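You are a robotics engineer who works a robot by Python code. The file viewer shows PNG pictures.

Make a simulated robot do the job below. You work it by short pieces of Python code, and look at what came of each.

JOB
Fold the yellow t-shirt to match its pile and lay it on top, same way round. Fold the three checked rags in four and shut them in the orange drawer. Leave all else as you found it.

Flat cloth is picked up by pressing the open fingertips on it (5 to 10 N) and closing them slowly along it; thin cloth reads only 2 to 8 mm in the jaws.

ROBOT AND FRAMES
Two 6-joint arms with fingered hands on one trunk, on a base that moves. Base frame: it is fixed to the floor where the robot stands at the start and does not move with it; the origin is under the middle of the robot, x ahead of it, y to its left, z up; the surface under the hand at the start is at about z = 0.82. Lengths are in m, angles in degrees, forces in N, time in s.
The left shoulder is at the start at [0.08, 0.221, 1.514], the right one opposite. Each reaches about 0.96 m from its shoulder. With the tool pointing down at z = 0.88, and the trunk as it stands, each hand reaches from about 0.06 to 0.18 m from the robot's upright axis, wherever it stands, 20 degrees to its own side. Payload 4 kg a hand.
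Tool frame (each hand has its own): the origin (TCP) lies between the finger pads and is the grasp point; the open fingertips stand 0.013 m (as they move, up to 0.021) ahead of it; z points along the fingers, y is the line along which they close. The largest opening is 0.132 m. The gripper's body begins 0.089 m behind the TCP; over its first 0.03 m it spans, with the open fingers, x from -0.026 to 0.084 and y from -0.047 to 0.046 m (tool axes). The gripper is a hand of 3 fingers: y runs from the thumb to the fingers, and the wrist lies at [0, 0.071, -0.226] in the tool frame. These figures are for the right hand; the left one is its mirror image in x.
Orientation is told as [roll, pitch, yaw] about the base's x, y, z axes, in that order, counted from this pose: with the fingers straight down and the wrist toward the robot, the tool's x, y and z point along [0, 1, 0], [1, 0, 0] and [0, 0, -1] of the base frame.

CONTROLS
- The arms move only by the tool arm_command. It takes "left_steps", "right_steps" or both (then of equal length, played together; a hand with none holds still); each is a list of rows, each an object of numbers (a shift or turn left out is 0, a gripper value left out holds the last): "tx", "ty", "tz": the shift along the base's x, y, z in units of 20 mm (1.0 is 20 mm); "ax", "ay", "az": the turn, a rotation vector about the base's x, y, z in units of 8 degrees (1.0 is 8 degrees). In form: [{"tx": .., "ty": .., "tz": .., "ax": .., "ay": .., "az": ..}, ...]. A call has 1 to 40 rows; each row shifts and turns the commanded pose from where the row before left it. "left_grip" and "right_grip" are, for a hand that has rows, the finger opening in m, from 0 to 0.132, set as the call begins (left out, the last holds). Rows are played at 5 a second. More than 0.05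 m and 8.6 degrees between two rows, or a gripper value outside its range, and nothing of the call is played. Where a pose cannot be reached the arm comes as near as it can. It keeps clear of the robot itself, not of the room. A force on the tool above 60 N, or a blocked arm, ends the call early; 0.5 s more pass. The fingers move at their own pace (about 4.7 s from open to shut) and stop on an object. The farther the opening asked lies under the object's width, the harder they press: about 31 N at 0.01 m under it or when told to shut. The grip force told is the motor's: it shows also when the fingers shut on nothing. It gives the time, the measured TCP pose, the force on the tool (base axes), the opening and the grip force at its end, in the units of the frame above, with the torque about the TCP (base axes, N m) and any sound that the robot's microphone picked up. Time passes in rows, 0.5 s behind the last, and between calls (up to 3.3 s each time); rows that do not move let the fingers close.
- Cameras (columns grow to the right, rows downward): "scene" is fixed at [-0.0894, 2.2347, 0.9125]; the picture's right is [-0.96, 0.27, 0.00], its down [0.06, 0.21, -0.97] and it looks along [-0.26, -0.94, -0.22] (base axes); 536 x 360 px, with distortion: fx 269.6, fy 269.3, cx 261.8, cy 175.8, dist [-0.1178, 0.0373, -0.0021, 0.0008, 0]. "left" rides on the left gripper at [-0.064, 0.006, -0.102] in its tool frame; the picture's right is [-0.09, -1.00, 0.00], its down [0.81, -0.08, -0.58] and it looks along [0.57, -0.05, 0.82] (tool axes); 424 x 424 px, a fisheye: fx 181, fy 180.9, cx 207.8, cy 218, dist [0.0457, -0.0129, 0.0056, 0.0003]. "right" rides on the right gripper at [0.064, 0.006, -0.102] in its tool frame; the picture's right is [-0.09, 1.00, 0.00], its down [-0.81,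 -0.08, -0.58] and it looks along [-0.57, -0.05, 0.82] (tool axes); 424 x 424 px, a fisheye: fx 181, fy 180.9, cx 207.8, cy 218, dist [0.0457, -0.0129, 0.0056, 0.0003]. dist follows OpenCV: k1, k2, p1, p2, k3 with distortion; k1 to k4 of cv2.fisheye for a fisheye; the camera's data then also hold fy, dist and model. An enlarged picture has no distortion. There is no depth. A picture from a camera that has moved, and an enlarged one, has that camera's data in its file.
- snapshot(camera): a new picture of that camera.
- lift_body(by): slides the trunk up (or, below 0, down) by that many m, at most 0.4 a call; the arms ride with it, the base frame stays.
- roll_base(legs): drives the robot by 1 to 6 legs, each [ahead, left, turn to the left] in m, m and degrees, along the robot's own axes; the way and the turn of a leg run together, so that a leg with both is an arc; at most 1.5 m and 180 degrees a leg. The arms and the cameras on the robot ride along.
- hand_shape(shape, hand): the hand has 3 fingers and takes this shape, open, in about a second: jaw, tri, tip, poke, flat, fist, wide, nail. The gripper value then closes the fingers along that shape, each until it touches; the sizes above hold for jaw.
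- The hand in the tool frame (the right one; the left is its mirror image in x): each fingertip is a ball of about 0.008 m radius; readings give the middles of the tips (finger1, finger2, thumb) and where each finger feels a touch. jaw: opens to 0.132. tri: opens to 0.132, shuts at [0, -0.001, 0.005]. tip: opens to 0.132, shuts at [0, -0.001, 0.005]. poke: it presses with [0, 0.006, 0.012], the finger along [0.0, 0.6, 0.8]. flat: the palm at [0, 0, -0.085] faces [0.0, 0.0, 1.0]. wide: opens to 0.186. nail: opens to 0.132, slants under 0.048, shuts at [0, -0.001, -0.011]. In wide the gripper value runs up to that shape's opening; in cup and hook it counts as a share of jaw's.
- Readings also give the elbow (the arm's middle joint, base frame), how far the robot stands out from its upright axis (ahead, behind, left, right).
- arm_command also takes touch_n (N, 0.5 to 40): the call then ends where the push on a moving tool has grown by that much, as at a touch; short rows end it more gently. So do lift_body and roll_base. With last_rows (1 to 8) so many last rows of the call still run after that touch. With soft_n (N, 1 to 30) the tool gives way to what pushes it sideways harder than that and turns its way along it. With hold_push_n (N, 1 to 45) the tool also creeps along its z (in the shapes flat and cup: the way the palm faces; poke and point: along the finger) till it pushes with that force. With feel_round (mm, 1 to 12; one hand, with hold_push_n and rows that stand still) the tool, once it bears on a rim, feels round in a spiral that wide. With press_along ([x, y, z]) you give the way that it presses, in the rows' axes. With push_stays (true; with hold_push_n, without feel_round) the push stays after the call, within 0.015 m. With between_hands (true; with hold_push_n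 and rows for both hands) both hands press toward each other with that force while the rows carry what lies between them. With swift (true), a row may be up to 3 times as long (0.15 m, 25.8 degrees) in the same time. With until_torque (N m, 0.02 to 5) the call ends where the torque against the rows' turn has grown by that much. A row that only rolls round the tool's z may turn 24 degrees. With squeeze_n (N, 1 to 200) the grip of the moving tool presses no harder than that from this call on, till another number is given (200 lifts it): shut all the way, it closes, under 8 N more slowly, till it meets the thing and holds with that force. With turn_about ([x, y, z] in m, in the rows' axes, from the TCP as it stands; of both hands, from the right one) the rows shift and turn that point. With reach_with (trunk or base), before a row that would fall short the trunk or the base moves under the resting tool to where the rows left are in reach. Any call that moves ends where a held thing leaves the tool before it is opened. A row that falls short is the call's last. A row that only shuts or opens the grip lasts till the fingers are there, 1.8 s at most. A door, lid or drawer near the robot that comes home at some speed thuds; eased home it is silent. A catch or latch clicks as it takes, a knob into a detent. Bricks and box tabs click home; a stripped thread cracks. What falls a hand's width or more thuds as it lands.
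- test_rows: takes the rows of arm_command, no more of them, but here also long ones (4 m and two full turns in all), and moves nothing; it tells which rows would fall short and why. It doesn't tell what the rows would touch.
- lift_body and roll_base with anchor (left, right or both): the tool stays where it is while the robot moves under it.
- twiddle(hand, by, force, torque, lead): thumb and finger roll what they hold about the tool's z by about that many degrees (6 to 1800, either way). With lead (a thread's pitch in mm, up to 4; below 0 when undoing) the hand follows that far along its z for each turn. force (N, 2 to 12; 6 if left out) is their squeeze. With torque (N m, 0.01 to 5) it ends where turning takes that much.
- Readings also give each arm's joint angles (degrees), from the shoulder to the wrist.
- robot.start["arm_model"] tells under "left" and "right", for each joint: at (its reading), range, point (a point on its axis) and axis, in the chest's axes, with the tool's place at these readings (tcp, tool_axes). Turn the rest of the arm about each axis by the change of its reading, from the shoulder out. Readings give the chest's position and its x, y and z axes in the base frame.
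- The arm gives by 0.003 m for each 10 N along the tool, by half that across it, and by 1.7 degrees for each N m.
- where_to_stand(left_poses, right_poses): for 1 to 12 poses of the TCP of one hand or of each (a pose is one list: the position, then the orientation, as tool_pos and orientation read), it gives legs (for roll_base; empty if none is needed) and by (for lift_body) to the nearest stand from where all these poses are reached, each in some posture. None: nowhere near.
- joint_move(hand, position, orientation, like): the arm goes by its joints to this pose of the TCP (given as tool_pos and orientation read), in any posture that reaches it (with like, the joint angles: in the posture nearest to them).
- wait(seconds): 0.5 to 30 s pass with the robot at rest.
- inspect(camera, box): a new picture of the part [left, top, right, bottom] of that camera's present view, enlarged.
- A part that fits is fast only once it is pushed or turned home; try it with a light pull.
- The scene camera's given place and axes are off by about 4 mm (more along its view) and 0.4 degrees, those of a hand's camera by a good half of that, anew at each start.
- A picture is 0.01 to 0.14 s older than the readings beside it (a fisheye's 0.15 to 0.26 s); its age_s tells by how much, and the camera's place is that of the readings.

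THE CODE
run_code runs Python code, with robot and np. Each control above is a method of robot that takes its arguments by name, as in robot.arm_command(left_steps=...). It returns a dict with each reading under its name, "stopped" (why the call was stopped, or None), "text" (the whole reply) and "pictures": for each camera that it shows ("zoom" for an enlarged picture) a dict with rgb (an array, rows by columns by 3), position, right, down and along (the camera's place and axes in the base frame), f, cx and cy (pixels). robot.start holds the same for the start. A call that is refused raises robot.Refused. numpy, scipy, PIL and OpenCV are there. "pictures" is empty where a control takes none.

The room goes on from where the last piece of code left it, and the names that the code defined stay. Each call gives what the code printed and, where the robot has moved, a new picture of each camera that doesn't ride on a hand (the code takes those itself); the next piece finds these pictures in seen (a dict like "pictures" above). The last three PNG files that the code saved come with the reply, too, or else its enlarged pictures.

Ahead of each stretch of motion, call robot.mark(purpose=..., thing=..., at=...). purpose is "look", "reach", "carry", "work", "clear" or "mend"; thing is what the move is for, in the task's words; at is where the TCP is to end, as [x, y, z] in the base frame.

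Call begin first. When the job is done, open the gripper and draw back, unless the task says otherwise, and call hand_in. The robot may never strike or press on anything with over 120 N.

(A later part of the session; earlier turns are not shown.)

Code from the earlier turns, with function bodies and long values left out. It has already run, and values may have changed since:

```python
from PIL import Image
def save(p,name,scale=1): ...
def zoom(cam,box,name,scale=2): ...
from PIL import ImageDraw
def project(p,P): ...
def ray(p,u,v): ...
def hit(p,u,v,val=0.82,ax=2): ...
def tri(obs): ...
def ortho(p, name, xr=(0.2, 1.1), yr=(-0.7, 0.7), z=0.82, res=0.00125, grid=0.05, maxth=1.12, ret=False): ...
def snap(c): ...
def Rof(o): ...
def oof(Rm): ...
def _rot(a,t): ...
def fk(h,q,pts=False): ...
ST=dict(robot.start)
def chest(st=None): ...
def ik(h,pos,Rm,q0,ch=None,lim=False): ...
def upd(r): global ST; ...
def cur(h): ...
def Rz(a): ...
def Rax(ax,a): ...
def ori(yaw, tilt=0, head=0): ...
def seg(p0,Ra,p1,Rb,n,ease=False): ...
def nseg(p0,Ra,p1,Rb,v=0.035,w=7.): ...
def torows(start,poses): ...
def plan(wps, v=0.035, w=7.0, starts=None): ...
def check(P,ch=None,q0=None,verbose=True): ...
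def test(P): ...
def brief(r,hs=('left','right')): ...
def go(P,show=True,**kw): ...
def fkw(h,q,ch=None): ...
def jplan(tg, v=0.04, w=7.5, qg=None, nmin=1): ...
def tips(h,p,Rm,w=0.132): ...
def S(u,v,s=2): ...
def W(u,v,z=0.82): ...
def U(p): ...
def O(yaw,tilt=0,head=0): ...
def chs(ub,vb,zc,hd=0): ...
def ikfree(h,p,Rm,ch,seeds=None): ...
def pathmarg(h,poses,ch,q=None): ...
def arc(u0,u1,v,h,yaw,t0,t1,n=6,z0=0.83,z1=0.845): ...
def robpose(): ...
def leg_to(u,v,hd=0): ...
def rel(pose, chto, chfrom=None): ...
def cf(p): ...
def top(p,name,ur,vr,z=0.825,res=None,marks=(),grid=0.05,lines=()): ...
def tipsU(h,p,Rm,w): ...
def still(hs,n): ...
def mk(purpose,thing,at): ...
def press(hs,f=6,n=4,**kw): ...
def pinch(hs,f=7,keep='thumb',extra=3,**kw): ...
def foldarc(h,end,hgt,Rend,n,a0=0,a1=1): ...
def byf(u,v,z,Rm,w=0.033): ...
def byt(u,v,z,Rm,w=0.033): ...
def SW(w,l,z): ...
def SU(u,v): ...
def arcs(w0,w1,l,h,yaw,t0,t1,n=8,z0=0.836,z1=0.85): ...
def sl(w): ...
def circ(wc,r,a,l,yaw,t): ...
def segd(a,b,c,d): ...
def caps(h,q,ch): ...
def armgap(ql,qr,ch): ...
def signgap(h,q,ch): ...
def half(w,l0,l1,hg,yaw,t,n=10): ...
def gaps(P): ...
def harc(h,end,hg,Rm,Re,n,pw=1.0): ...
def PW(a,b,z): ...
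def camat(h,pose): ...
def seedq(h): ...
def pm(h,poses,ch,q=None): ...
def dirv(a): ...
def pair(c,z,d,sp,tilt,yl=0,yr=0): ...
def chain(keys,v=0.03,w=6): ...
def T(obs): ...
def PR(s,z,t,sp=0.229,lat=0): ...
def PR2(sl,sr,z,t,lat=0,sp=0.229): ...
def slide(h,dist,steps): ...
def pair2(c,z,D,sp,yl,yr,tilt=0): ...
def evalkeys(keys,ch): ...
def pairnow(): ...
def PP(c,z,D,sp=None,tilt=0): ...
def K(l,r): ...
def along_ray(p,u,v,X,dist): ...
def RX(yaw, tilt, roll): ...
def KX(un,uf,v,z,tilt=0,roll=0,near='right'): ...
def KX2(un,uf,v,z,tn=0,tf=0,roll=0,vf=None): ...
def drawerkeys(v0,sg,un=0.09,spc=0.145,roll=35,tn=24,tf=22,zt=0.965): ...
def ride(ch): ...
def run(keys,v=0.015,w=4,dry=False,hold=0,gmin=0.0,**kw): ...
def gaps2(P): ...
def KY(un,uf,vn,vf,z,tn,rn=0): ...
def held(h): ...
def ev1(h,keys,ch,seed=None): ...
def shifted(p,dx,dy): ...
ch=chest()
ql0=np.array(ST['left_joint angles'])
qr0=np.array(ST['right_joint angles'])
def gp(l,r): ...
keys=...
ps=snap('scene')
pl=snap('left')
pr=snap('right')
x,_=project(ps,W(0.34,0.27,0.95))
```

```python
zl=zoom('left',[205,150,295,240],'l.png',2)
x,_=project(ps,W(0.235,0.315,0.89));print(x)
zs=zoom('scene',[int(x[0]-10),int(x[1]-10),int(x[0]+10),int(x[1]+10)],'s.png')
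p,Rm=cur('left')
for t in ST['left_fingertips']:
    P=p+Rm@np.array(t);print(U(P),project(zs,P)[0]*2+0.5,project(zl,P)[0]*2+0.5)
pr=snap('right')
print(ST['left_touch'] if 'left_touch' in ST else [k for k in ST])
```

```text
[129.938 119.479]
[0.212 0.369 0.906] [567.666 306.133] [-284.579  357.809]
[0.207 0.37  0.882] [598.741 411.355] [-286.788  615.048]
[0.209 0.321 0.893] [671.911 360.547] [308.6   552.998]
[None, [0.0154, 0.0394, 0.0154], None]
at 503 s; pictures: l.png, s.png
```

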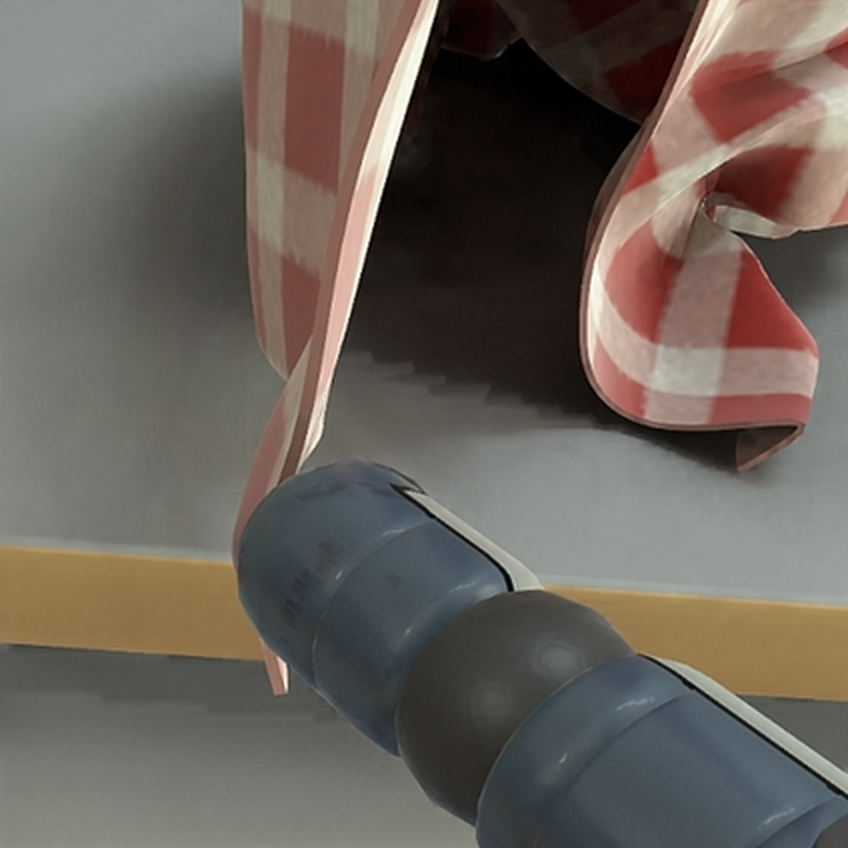

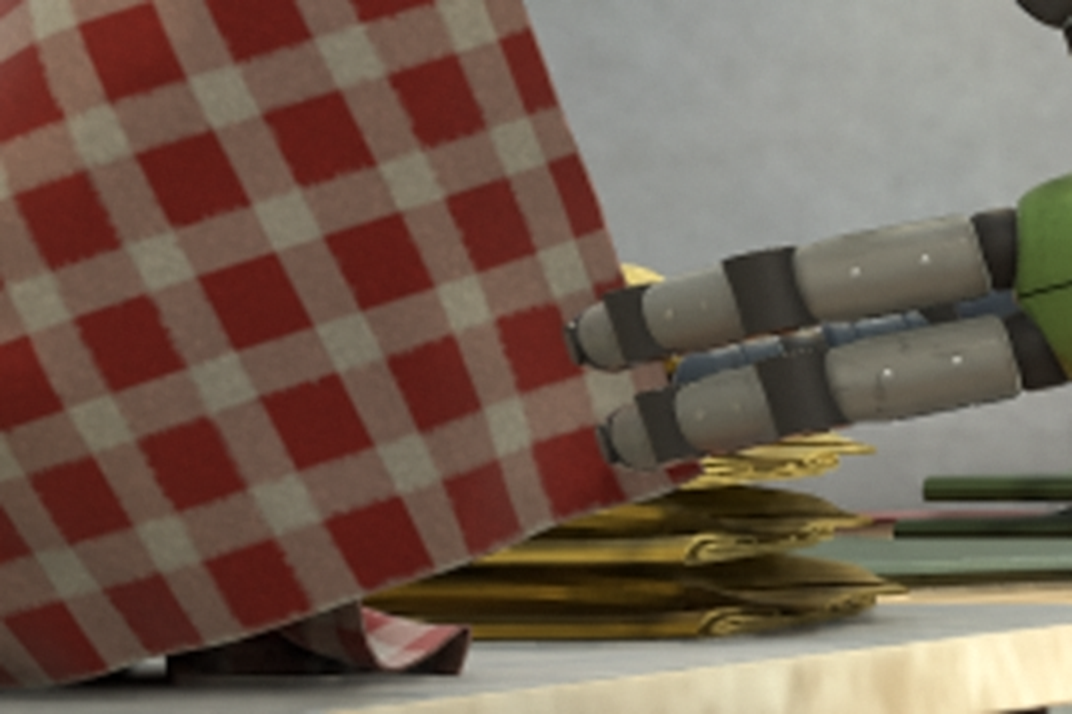

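```python
zc=shifted(zs,30,29)
print('C1',T([(zc,703,472),(zl,280,693)]))
I=Image.open('l.png');D=ImageDraw.Draw(I)
for (a,b),col in [((703,472),(255,255,0)),((668,378),(0,255,255)),((622,275),(0,255,0)),((577,150),(255,0,255)),((525,5),(255,128,0)),((560,523),(0,0,255)),((360,598),(255,255,255))]:
    for v in np.arange(0.29,0.34,0.005):
        P=hit(cf(zc),*S(a,b),v,1);x=project(zl,W(*P))[0]*2+0.5
        D.ellipse([x[0]-2,x[1]-2,x[0]+2,x[1]+2],fill=col)
        if round(v*1000)%10==0:D.text((x[0]+3,x[1]-10),'%.2f/%.3f/%.3f'%(v,P[0],P[2]),fill=col)
I.save('l2.png')
```

```text
C1 (array([0.211, 0.319, 0.874]), array([0.001, 0.001]))
at 503 s; pictures: l2.png
```

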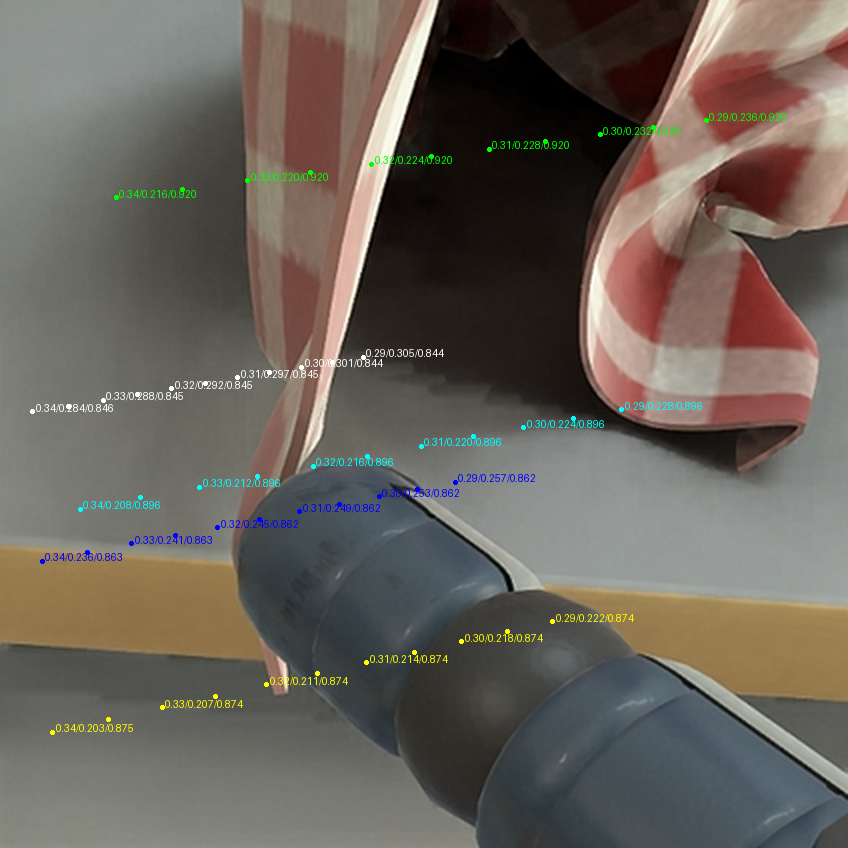

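```python
mk('reach','red checked rag',W(0.226,0.319,0.884))
keys=[{'left':(W(0.201,0.333,0.894),O(88,76,-2))},{'left':(W(0.207,0.321,0.891),O(86,73,-4))}]
r=run(keys,v=0.007,w=3,hold=2)
zl=zoom('left',[160,140,270,250],'l.png',2)
zs=zoom('scene',[int(x[0]-10),int(x[1]-10),int(x[0]+10),int(x[1]+10)],'s.png')
p,Rm=cur('left')
for t in ST['left_fingertips']:
    P=p+Rm@np.array(t);print(U(P),project(zs,P)[0]*2+0.5,project(zl,P)[0]*2+0.5)
print(ST['left_touch'])
```

```text
left n 6 min margin 41 at 0 end q [  6. -23.   0. 102.  83. -51.   7.] elbow end [-0.253  0.425  1.062] elbow zmin 1.06
arm gap min 0.079 at 3, sign gap min 0.515
t 504.6 stopped: None
  left [0.264, 0.2763, 0.891] [-73.5, 0.2, 75.2] F [-0.2, -0.1, 0.7] w 0.0326 g 0.1 q [6.0, -24.0, 0.0, 102.2, 83.6, -50.1, 5.8]
  | left_mean force: [-0.06, -0.39, 0.87]
  | right_mean force: [1.56, -0.97, 1.25]
Traceback (most recent call last):
  File "code201", line 5, in <module>
    zs=zoom('scene',[int(x[0]-10),int(x[1]-10),int(x[0]+10),int(x[1]+10)],'s.png')
  File "code2", line 3, in zoom
    z=robot.inspect(camera=cam,box=box)['pictures']['zoom']
      ~~~~~~~~~~~~~^^^^^^^^^^^^^^^^^^^^
Refused: 401 is not a number from 0 to 360
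at 505 s; pictures: scene, l.png
```

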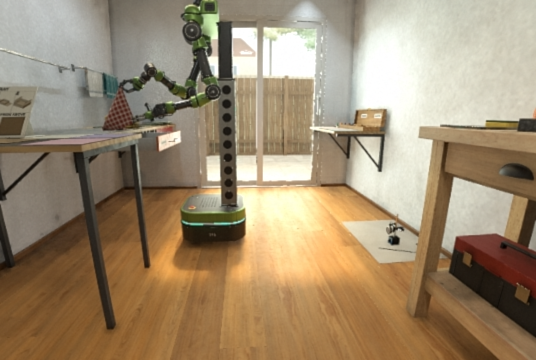

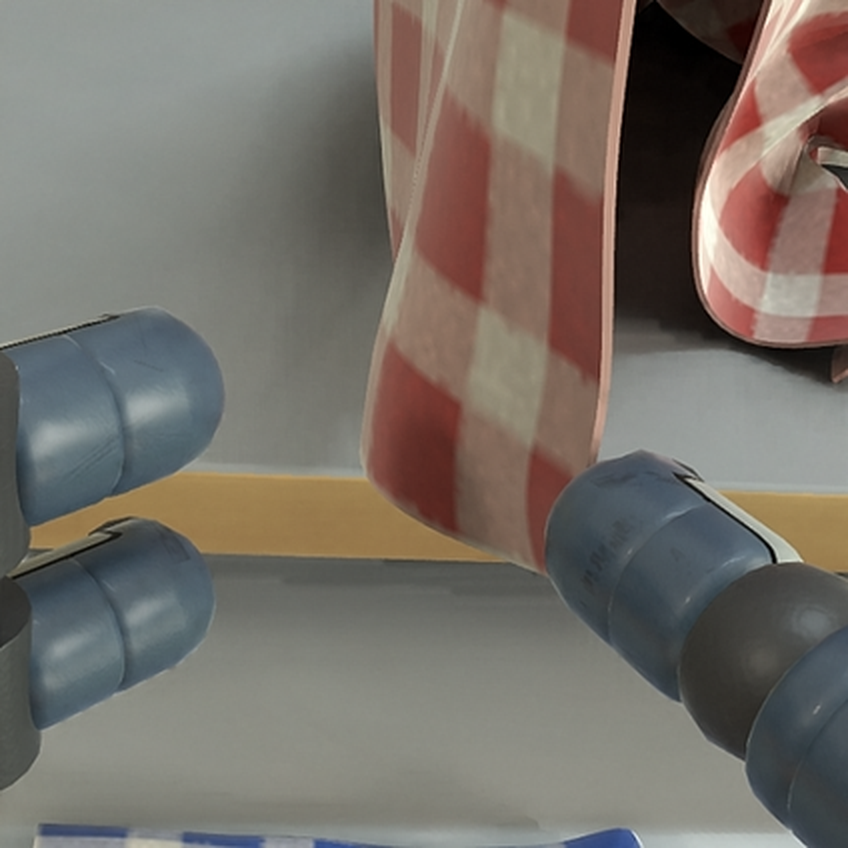

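```python
zs=zoom('scene',[120,109,140,129],'s.png')
p,Rm=cur('left')
for t in ST['left_fingertips']:
    P=p+Rm@np.array(t);print(U(P),project(zs,P)[0]*2+0.5,project(zl,P)[0]*2+0.5)
print(ST['left_touch'])
pl=snap('left');save(pl,'l0.png',2)
pr=snap('right');save(pr,'r.png',2)
```

```text
[0.217 0.345 0.901] [559.717 324.859] [105.257 368.066]
[0.21  0.346 0.878] [597.177 426.757] [103.489 584.39 ]
[0.21  0.296 0.889] [678.681 375.468] [604.702 532.29 ]
[None, [0.0154, 0.0394, 0.0154], None]
at 505 s; pictures: s.png, l0.png, r.png
```

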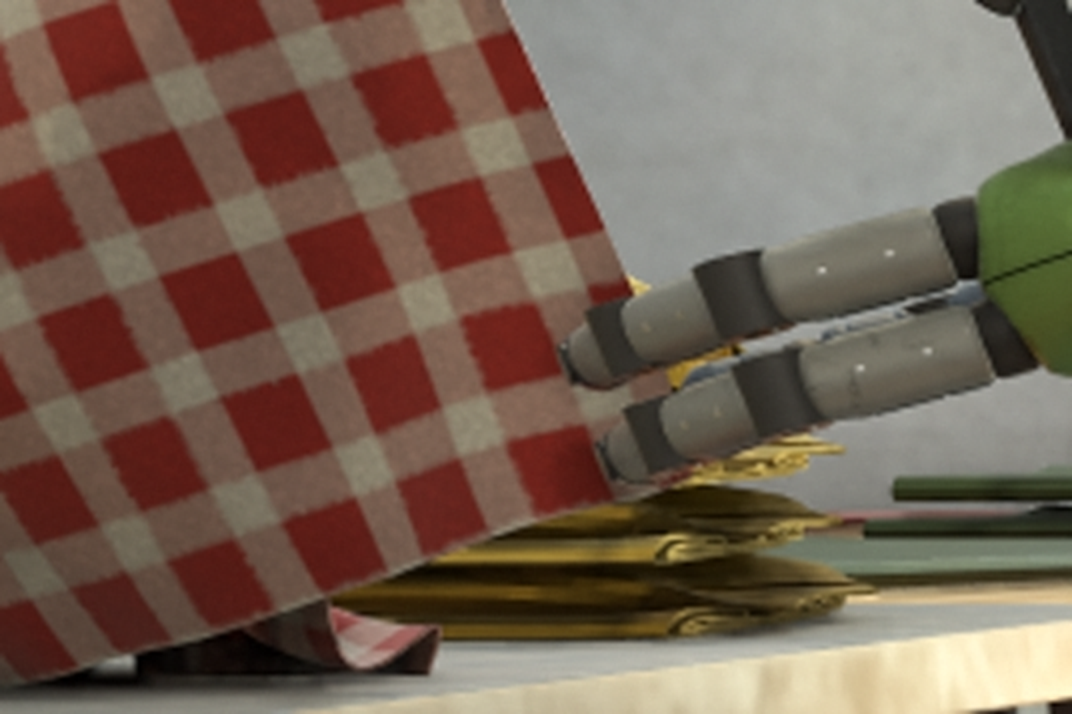

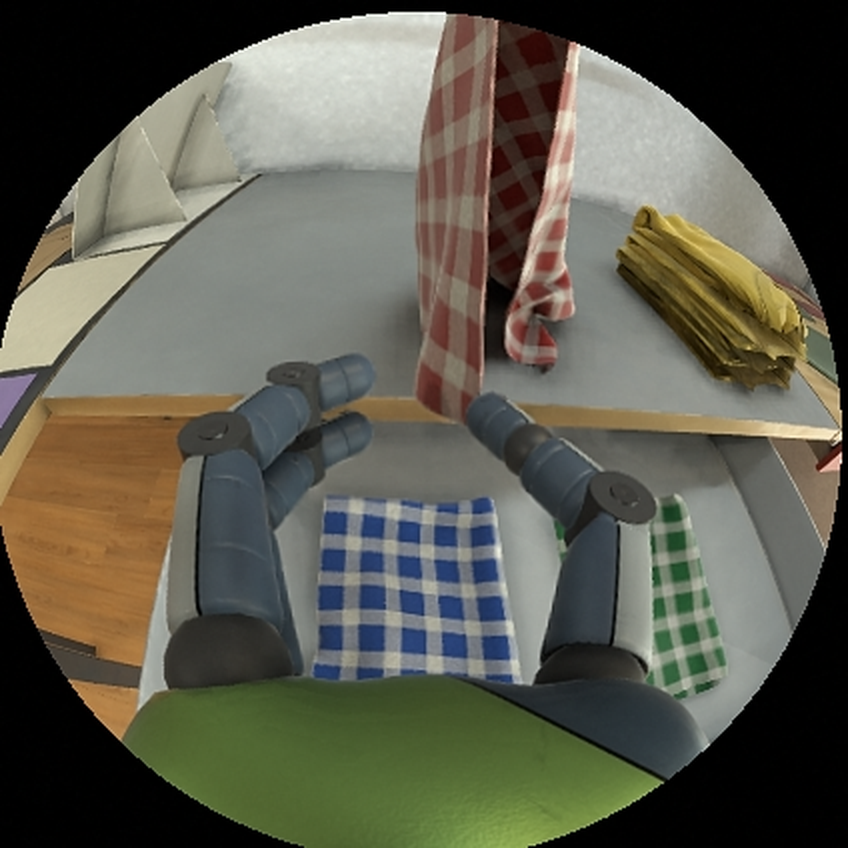

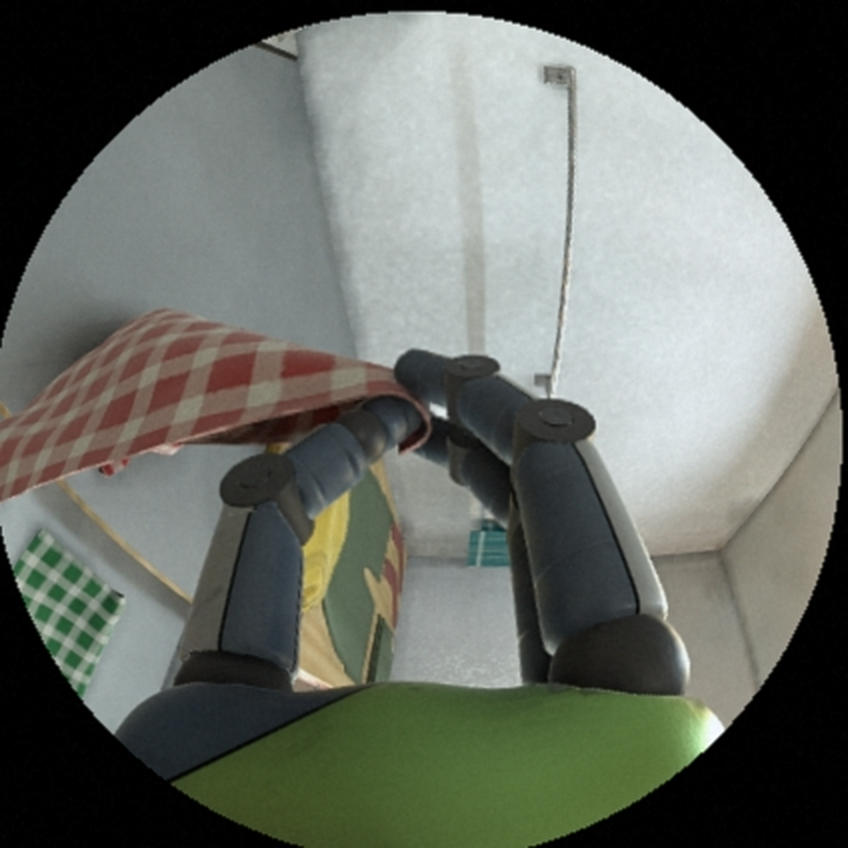

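```python
mk('mend','red checked rag',W(0.193,0.318,0.895))
r=run([{'left':(W(0.193,0.318,0.895),O(90,73,0))}],v=0.006,w=3,hold=3,left_grip=0.046)
zl=zoom('left',[160,140,270,250],'l.png',2)
zs=zoom('scene',[120,109,140,129],'s.png')
p,Rm=cur('left')
for t in ST['left_fingertips']:
    P=p+Rm@np.array(t);print(U(P),project(zs,P)[0]*2+0.5,project(zl,P)[0]*2+0.5)
```

```text
left n 6 min margin 39 at 2 end q [  2. -27.   0. 105.  84. -42.   8.] elbow end [-0.272  0.437  1.069] elbow zmin 1.06
arm gap min 0.080 at 0, sign gap min 0.524
t 505.9 stopped: None
  left [0.25, 0.2752, 0.8953] [-72.8, 0.2, 78.9] F [-0.4, -0.1, 1.4] w 0.0461 g 0.0 q [1.4, -27.1, 0.0, 105.3, 83.7, -42.0, 8.0]
  | left_mean force: [-0.17, -0.08, 1.32]
  | right_mean force: [1.5, -1.04, 1.23]
[0.202 0.349 0.905] [617.901 308.218] [ 26.432 362.097]
[0.196 0.349 0.882] [655.344 408.179] [ 42.225 571.232]
[0.197 0.286 0.894] [748.782 353.536] [680.136 534.763]
at 506 s; pictures: scene, l.png, s.png
```

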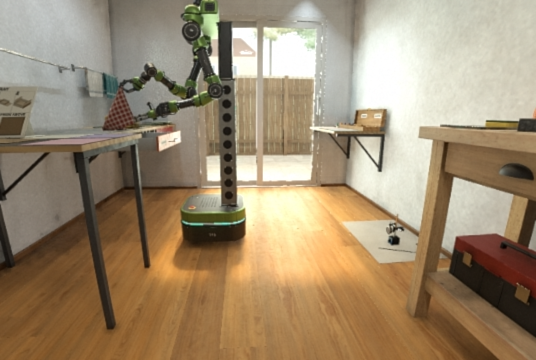

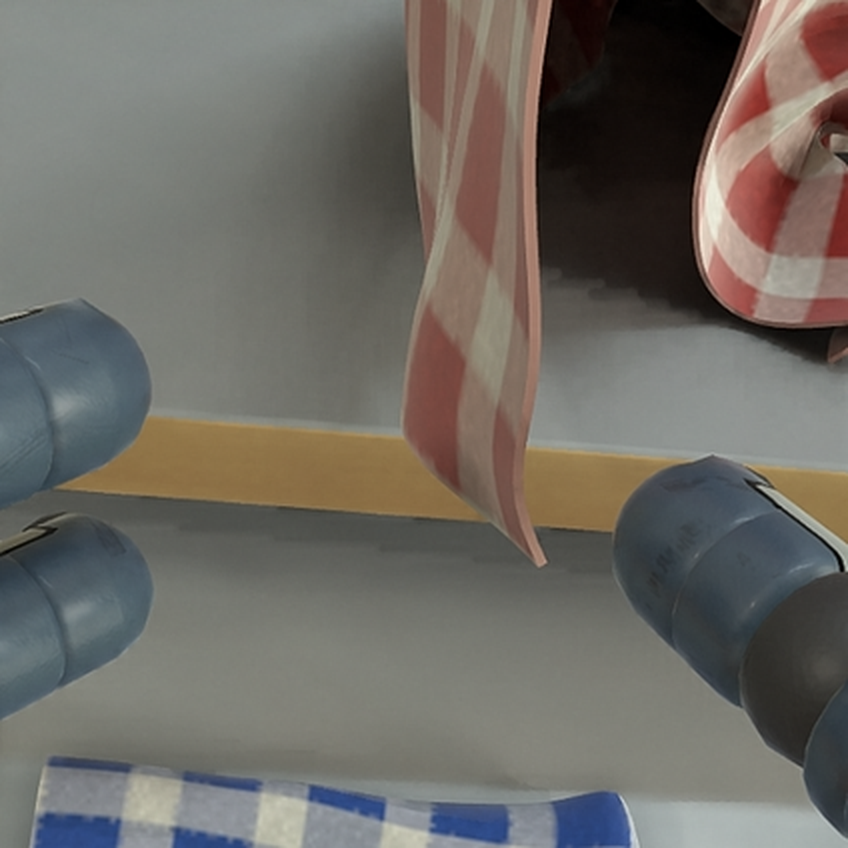

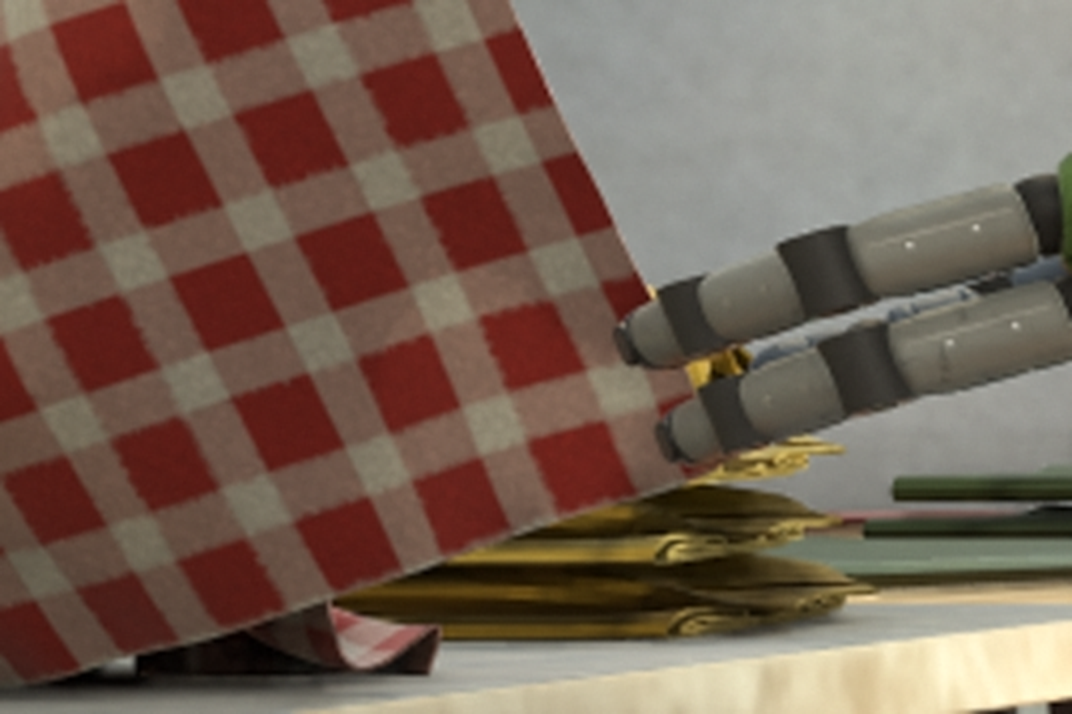

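```python
zc=shifted(zs,30,29)
C1,e=T([(zc,727,467),(zl,543,565)]);print('C1',C1,e)
print(T([(zc,650,285),(zl,532,225)]),T([(zc,690,380),(zl,528,400)]),T([(zc,640,497),(zl,455,495)]),T([(zc,560,520),(zl,408,440)]))
el=np.array([0.93,0.15,-0.33]);es=np.array([0.33,0.0,0.944])
tg=C1+0.012*el+0.014*es;print(tg)
run([{'left':(W(0.206,0.308,0.889),O(94,72,4))},{'left':(W(*tg),O(97,71,7))}],v=0.008,w=3,dry=True)
```

```text
C1 [0.208 0.295 0.875] [0. 0.]
(array([0.216, 0.304, 0.916]), array([0.002, 0.002])) (array([0.212, 0.3  , 0.896]), array([0., 0.])) (array([0.225, 0.303, 0.868]), array([0., 0.])) (array([0.241, 0.309, 0.862]), array([0.001, 0.001]))
[0.224 0.296 0.884]
left n 6 min margin 39 at 0 end q [-11. -22.   0. 101.  79. -23.  19.] elbow end [-0.238  0.455  1.059] elbow zmin 1.06
arm gap min 0.076 at 5, sign gap min 0.533
NOT RUN 0.07608084868381039 every row is in reach
left fingertips at the last pose, as now bent (base frame): [[0.286, 0.28, 0.894], [0.278, 0.28, 0.871], [0.277, 0.217, 0.882]]
at 506 s; pictures: scene
```

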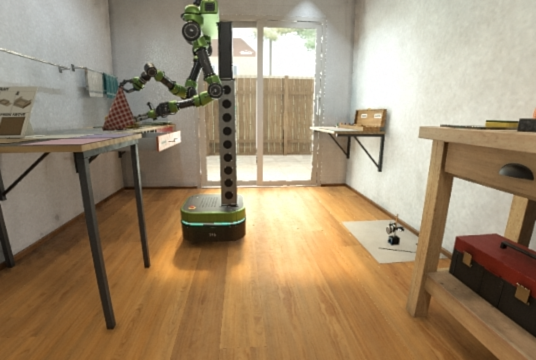

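```python
mk('reach','red checked rag',W(0.224,0.302,0.884))
r=run([{'left':(W(0.203,0.306,0.890),O(91,72,1))},{'left':(W(0.224,0.302,0.884),O(93,71,3))}],v=0.008,w=3,hold=1)
zl=zoom('left',[160,140,270,250],'l0.png',2)
r=upd(robot.arm_command(**still(['left'],10),left_grip=0.0));brief(r,['left']);print(held('left'),held('right'))
zl=zoom('left',[160,140,270,250],'l.png',2)
zs=zoom('scene',[120,109,140,129],'s.png')
```

```text
left n 6 min margin 40 at 0 end q [ -6. -22.   0. 101.  80. -33.  15.] elbow end [-0.24   0.446  1.059] elbow zmin 1.06
arm gap min 0.075 at 4, sign gap min 0.526
t 507.8 stopped: None
  left [0.2769, 0.2539, 0.8837] [-70.9, -0.4, 82.2] F [-0.2, -0.2, 0.8] w 0.0461 g 0.1 q [-6.4, -22.5, 0.0, 101.8, 79.3, -31.7, 15.6]
t 512.2 stopped: None
  left [0.2766, 0.2541, 0.8838] [-70.9, -0.3, 82.2] F [-0.3, -0.2, 1.2] w 0.0 g 31.0 q [-6.3, -22.5, 0.0, 101.8, 79.3, -31.8, 15.6]
  | left_mean force: [-0.17, -0.25, 0.98]
  | right_mean force: [1.46, -1.26, 1.19]
[0.014 0.014] [0.014 0.014]
at 512 s; pictures: scene, l0.png, l.png, s.png
```

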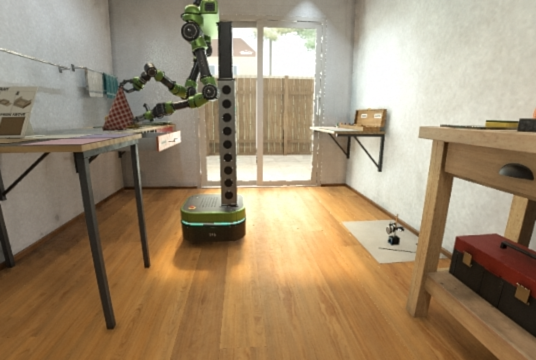

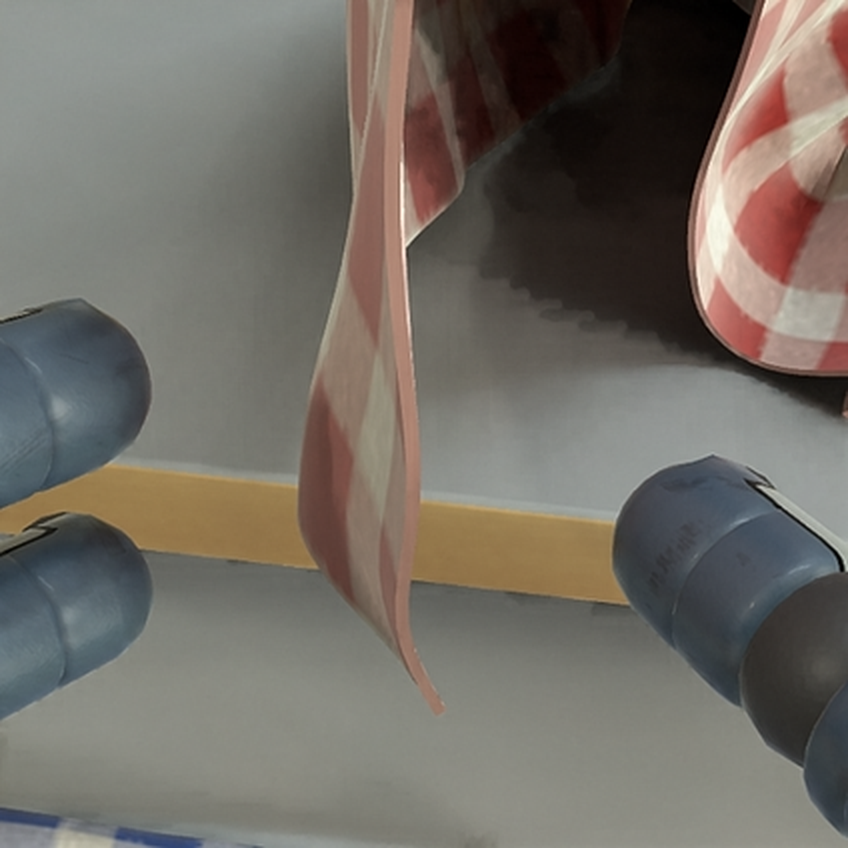

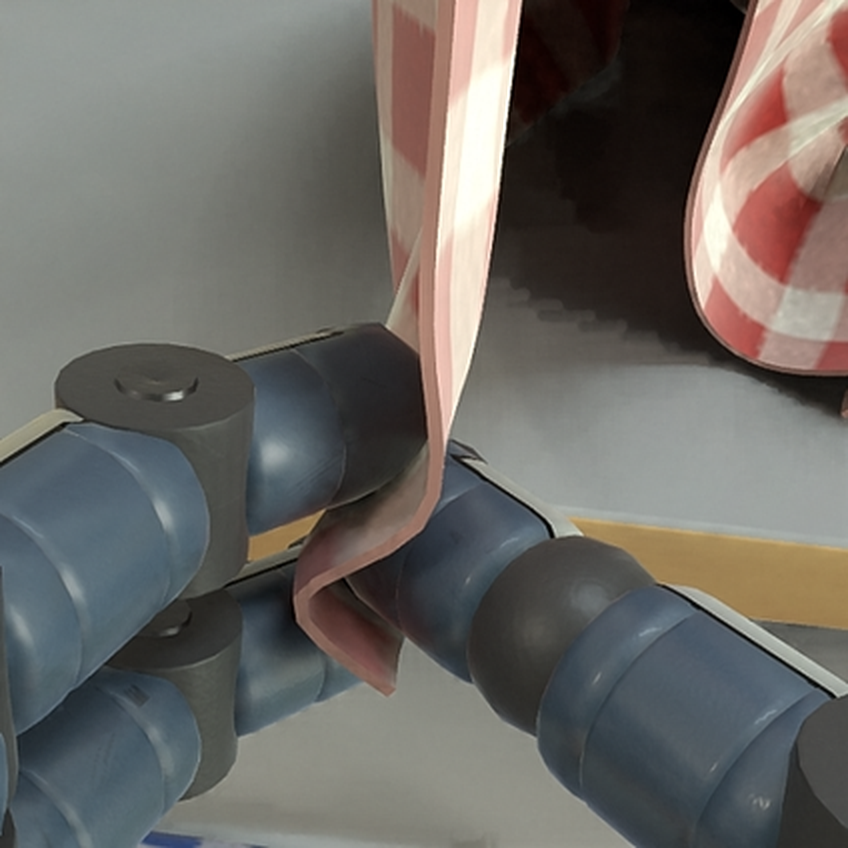

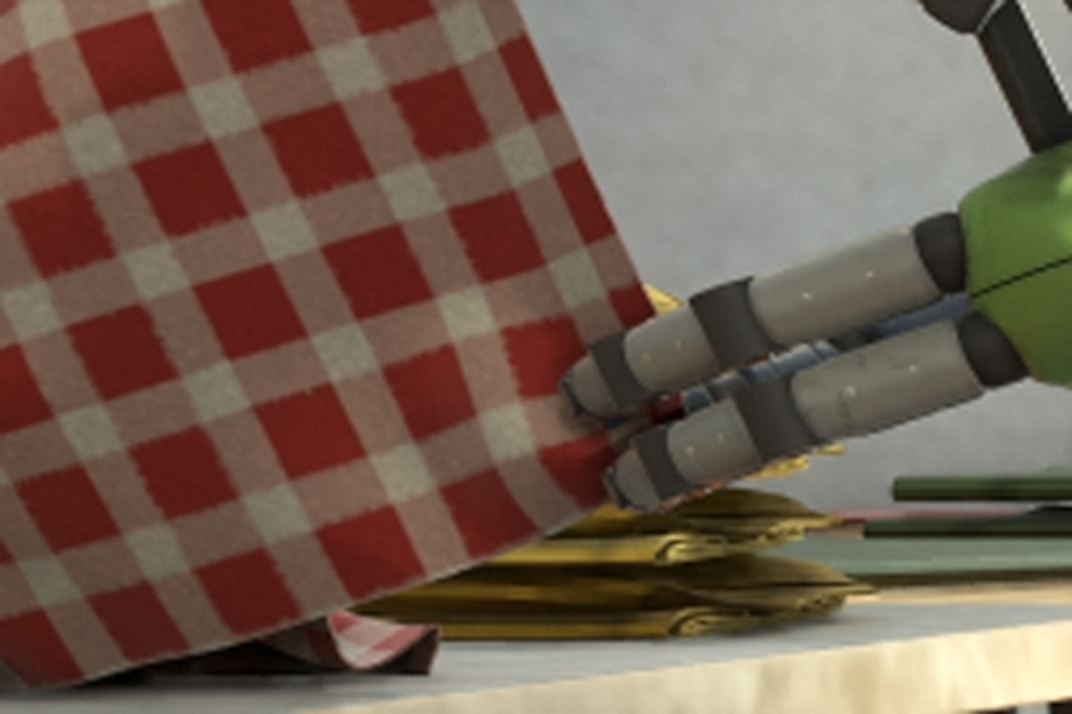

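```python
from scipy.spatial.transform import Rotation as _R, Slerp as _S
def sl(A,B,s): return _S([0,1],_R.from_matrix([A,B]))(s).as_matrix()
pL,RL=cur('left');pR,RR=cur('right')
fin=pair((0.31,0.216),1.208,0,0.232,102)
c0=(pL+pR)/2;c1=(fin['left'][0]+fin['right'][0])/2
d0=(pL-pR);L0=np.linalg.norm(d0);d0/=L0;d1=W(0,1,0);om=np.arccos(d0@d1);print(L0)
def mid(s,sc,sr,L):
    d=(np.sin((1-s)*om)*d0+np.sin(s*om)*d1)/np.sin(om);c=c0+(c1-c0)*sc
    return {'left':(c+d*L/2,sl(RL,fin['left'][1],sr)),'right':(c-d*L/2,sl(RR,fin['right'][1],sc))}
keys=[mid(0.2,0.2,0.18,0.228),mid(0.45,0.42,0.42,0.226),mid(0.7,0.66,0.68,0.226),mid(0.9,0.86,0.88,0.228),fin]
run(keys,v=0.018,w=6,dry=True)
P=plan({h:[k[h] for k in keys] for h in keys[0]},v=0.018,w=6)
for h in P: print(h);print(pm(h,P[h],chest(),ST[h+'_joint angles'])[1][::2].round(0))
```

```text
0.23635962007077266
left n 22 min margin 12 at 21 end q [-10.  -5.   0. 134.  -9. -68.   8.] elbow end [-0.135  0.414  1.044] elbow zmin 1.04
right n 22 min margin 18 at 21 end q [-29.   0.   0. 128. -27. -72.  23.] elbow end [-0.184 -0.006  1.046] elbow zmin 1.05
arm gap min 0.040 at 16, sign gap min 0.423
NOT RUN 0.04030413222714106 every row is in reach
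left fingertips at the last pose, as now bent (base frame): [[0.37, 0.255, 1.212], [0.374, 0.279, 1.212], [0.372, 0.267, 1.205]]
right fingertips at the last pose, as now bent (base frame): [[0.332, 0.051, 1.212], [0.326, 0.028, 1.21], [0.328, 0.039, 1.204]]
left
[[ -6. -22.   0. 104.  73. -33.  19.]
 [ -5. -22.   0. 108.  60. -34.  24.]
 [ -5. -22.   0. 112.  48. -36.  27.]
 [ -5. -22.   0. 116.  38. -39.  29.]
 [ -5. -21.   0. 119.  30. -42.  29.]
 [ -6. -19.   0. 123.  20. -46.  29.]
 [ -6. -18.   0. 126.  12. -51.  26.]
 [ -7. -15.   0. 128.   6. -55.  23.]
 [ -8. -13.   0. 130.   1. -59.  20.]
 [ -8. -10.   0. 132.  -3. -62.  16.]
 [-10.  -7.   0. 133.  -7. -66.  11.]]
right
[[-52.  19.   0. 100. -36. -94.  48.]
 [-50.  17.   0. 106. -36. -93.  45.]
 [-47.  14.   0. 110. -36. -92.  41.]
 [-45.  12.   0. 114. -35. -90.  39.]
 [-42.  10.   0. 118. -34. -89.  36.]
 [-40.   8.   0. 120. -33. -86.  34.]
 [-38.   6.   0. 123. -32. -83.  31.]
 [-35.   4.   0. 125. -31. -81.  29.]
 [-34.   3.   0. 126. -30. -78.  28.]
 [-32.   1.   0. 127. -29. -76.  26.]
 [-30.   1.   0. 128. -27. -73.  24.]]
at 512 s; pictures: scene
```

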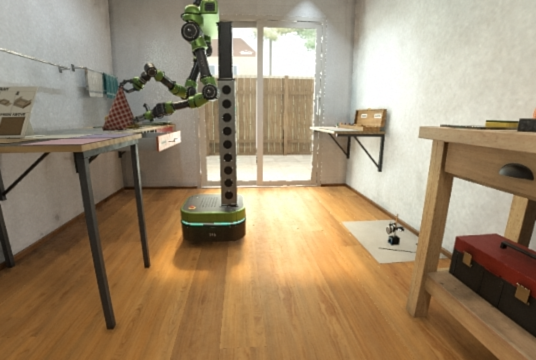

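```python
mk('work','red checked rag',fin['right'][0])
r=run(keys,v=0.018,w=6,hold=4,gmin=0.02)
print(held('left'),held('right'))
ps=snap('scene');pl=snap('left');pr=snap('right')
save(pl,'l.png',2);save(pr,'r.png',2)
x,_=project(ps,W(0.33,0.216,1.02));print(x)
zs=zoom('scene',[int(x[0]-34),int(x[1]-34),int(x[0]+34),int(x[1]+34)],'s.png')
```

```text
left n 26 min margin 12 at 21 end q [-10.  -5.   0. 134.  -9. -68.   8.] elbow end [-0.135  0.414  1.044] elbow zmin 1.04
right n 26 min margin 18 at 21 end q [-29.   0.   0. 128. -27. -72.  23.] elbow end [-0.184 -0.006  1.046] elbow zmin 1.05
arm gap min 0.040 at 16, sign gap min 0.423
t 518.4 stopped: None
  left [0.3679, 0.2675, 1.2066] [-178.8, -78.0, 167.8] F [0.3, -0.3, 0.9] w 0.0 g 31.0 q [-10.2, -5.6, 0.0, 134.6, -9.3, -67.5, 8.5]
  right [0.324, 0.0402, 1.2076] [179.5, -78.1, 169.6] F [1.6, -1.2, 1.2] w 0.0 g 30.8 q [-29.0, -0.3, 0.0, 129.2, -26.8, -72.2, 23.6]
  | left_mean force: [0.07, -0.29, 1.01]
  | right_mean force: [1.35, -1.16, 1.08]
[0.012 0.015] [0.014 0.014]
[120.639 100.752]
at 520 s; pictures: scene, l.png, r.png, s.png
```

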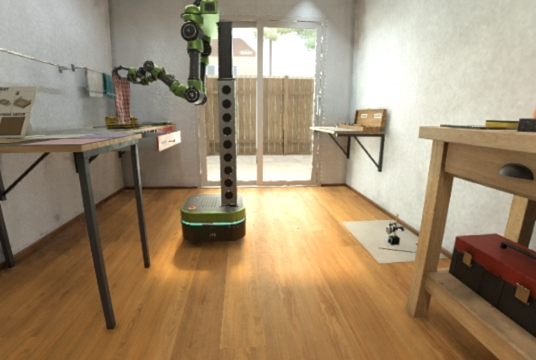

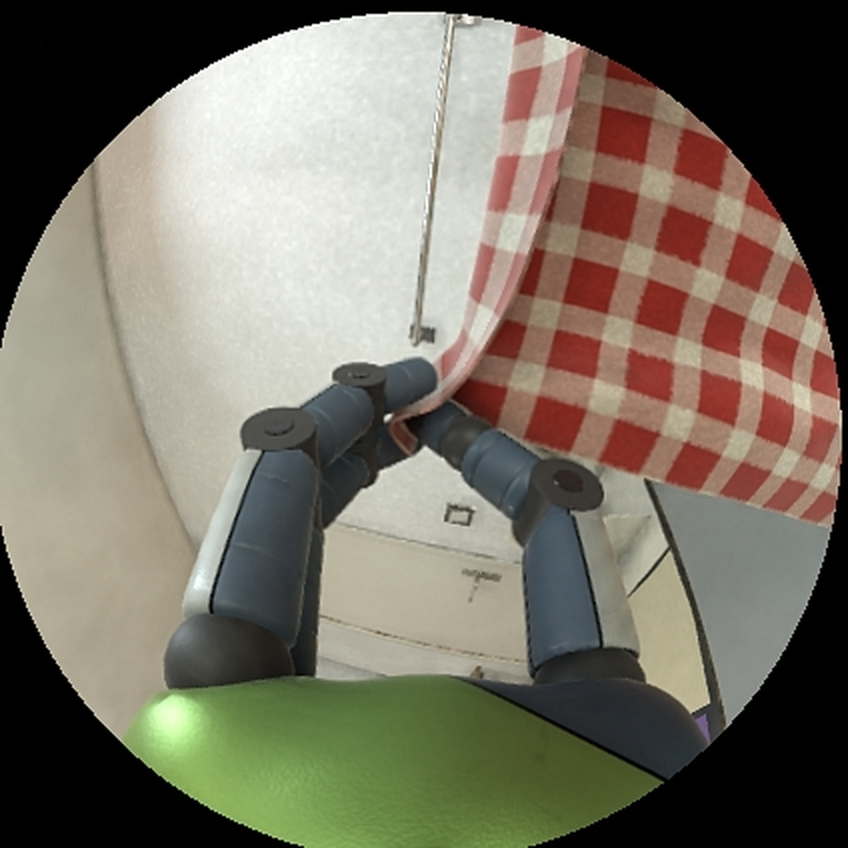

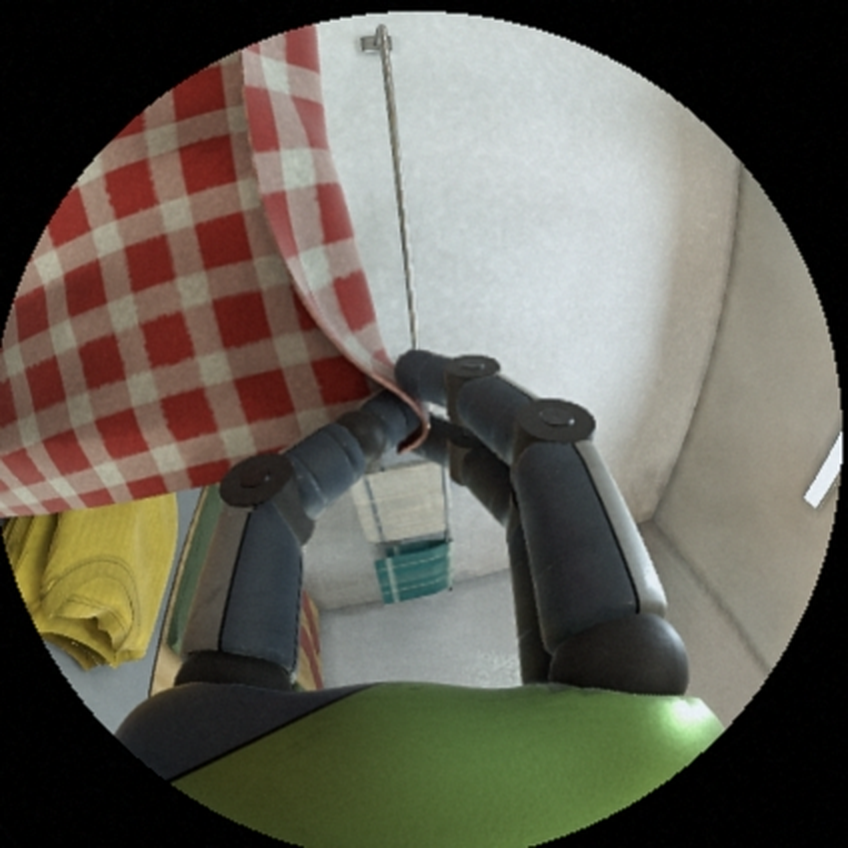

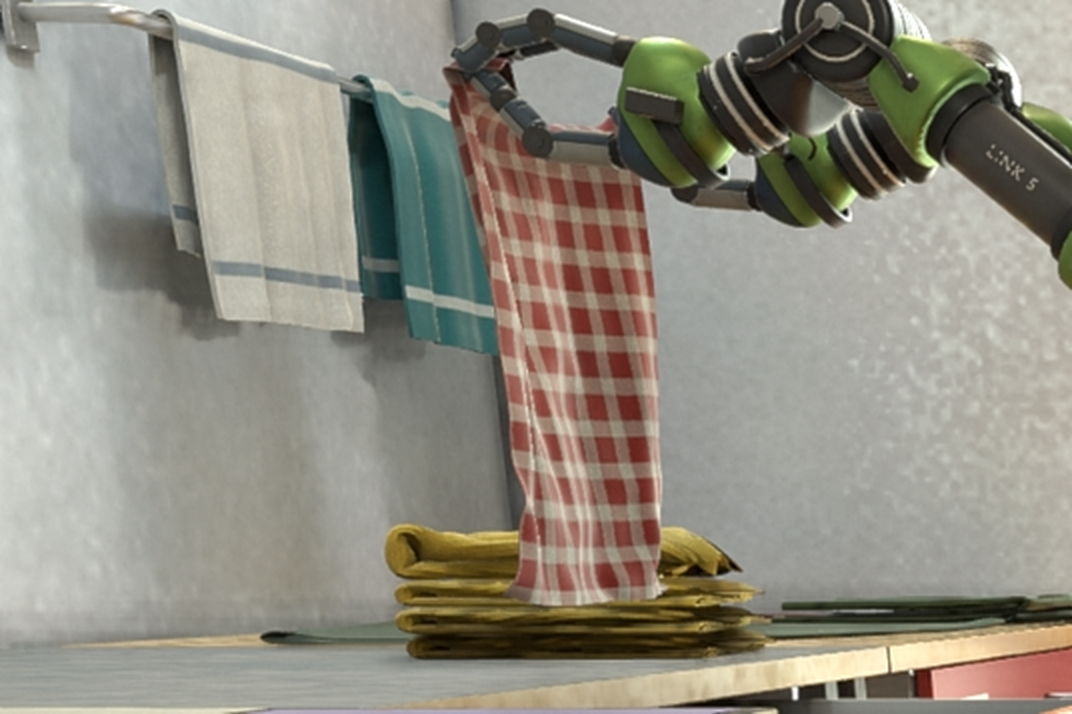

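```python
o=[]
for i in range(3):
    z=zoom('scene',[106,106,142,130],'s%d.png'%i);o.append(z)
zc=shifted(z,30*20/24,29*20/24)
print(z['f'],zs['f'],z['rgb'].shape)
for nm,P in[('L',W(0.31,0.35,0.86)),('R',W(0.31,0.08,0.86)),('L0',W(0.31,0.35,0.8205)),('edge',W(0.287,0.35,0.8205))]: print(nm,project(zc,P)[0]*2+0.5)
```

```text
3607.3 1300.3 (357, 536, 3)
L [371.57  561.255]
R [825.363 531.53 ]
L0 [391.957 728.703]
edge [491.303 728.308]
at 520 s; pictures: s0.png, s1.png, s2.png
```

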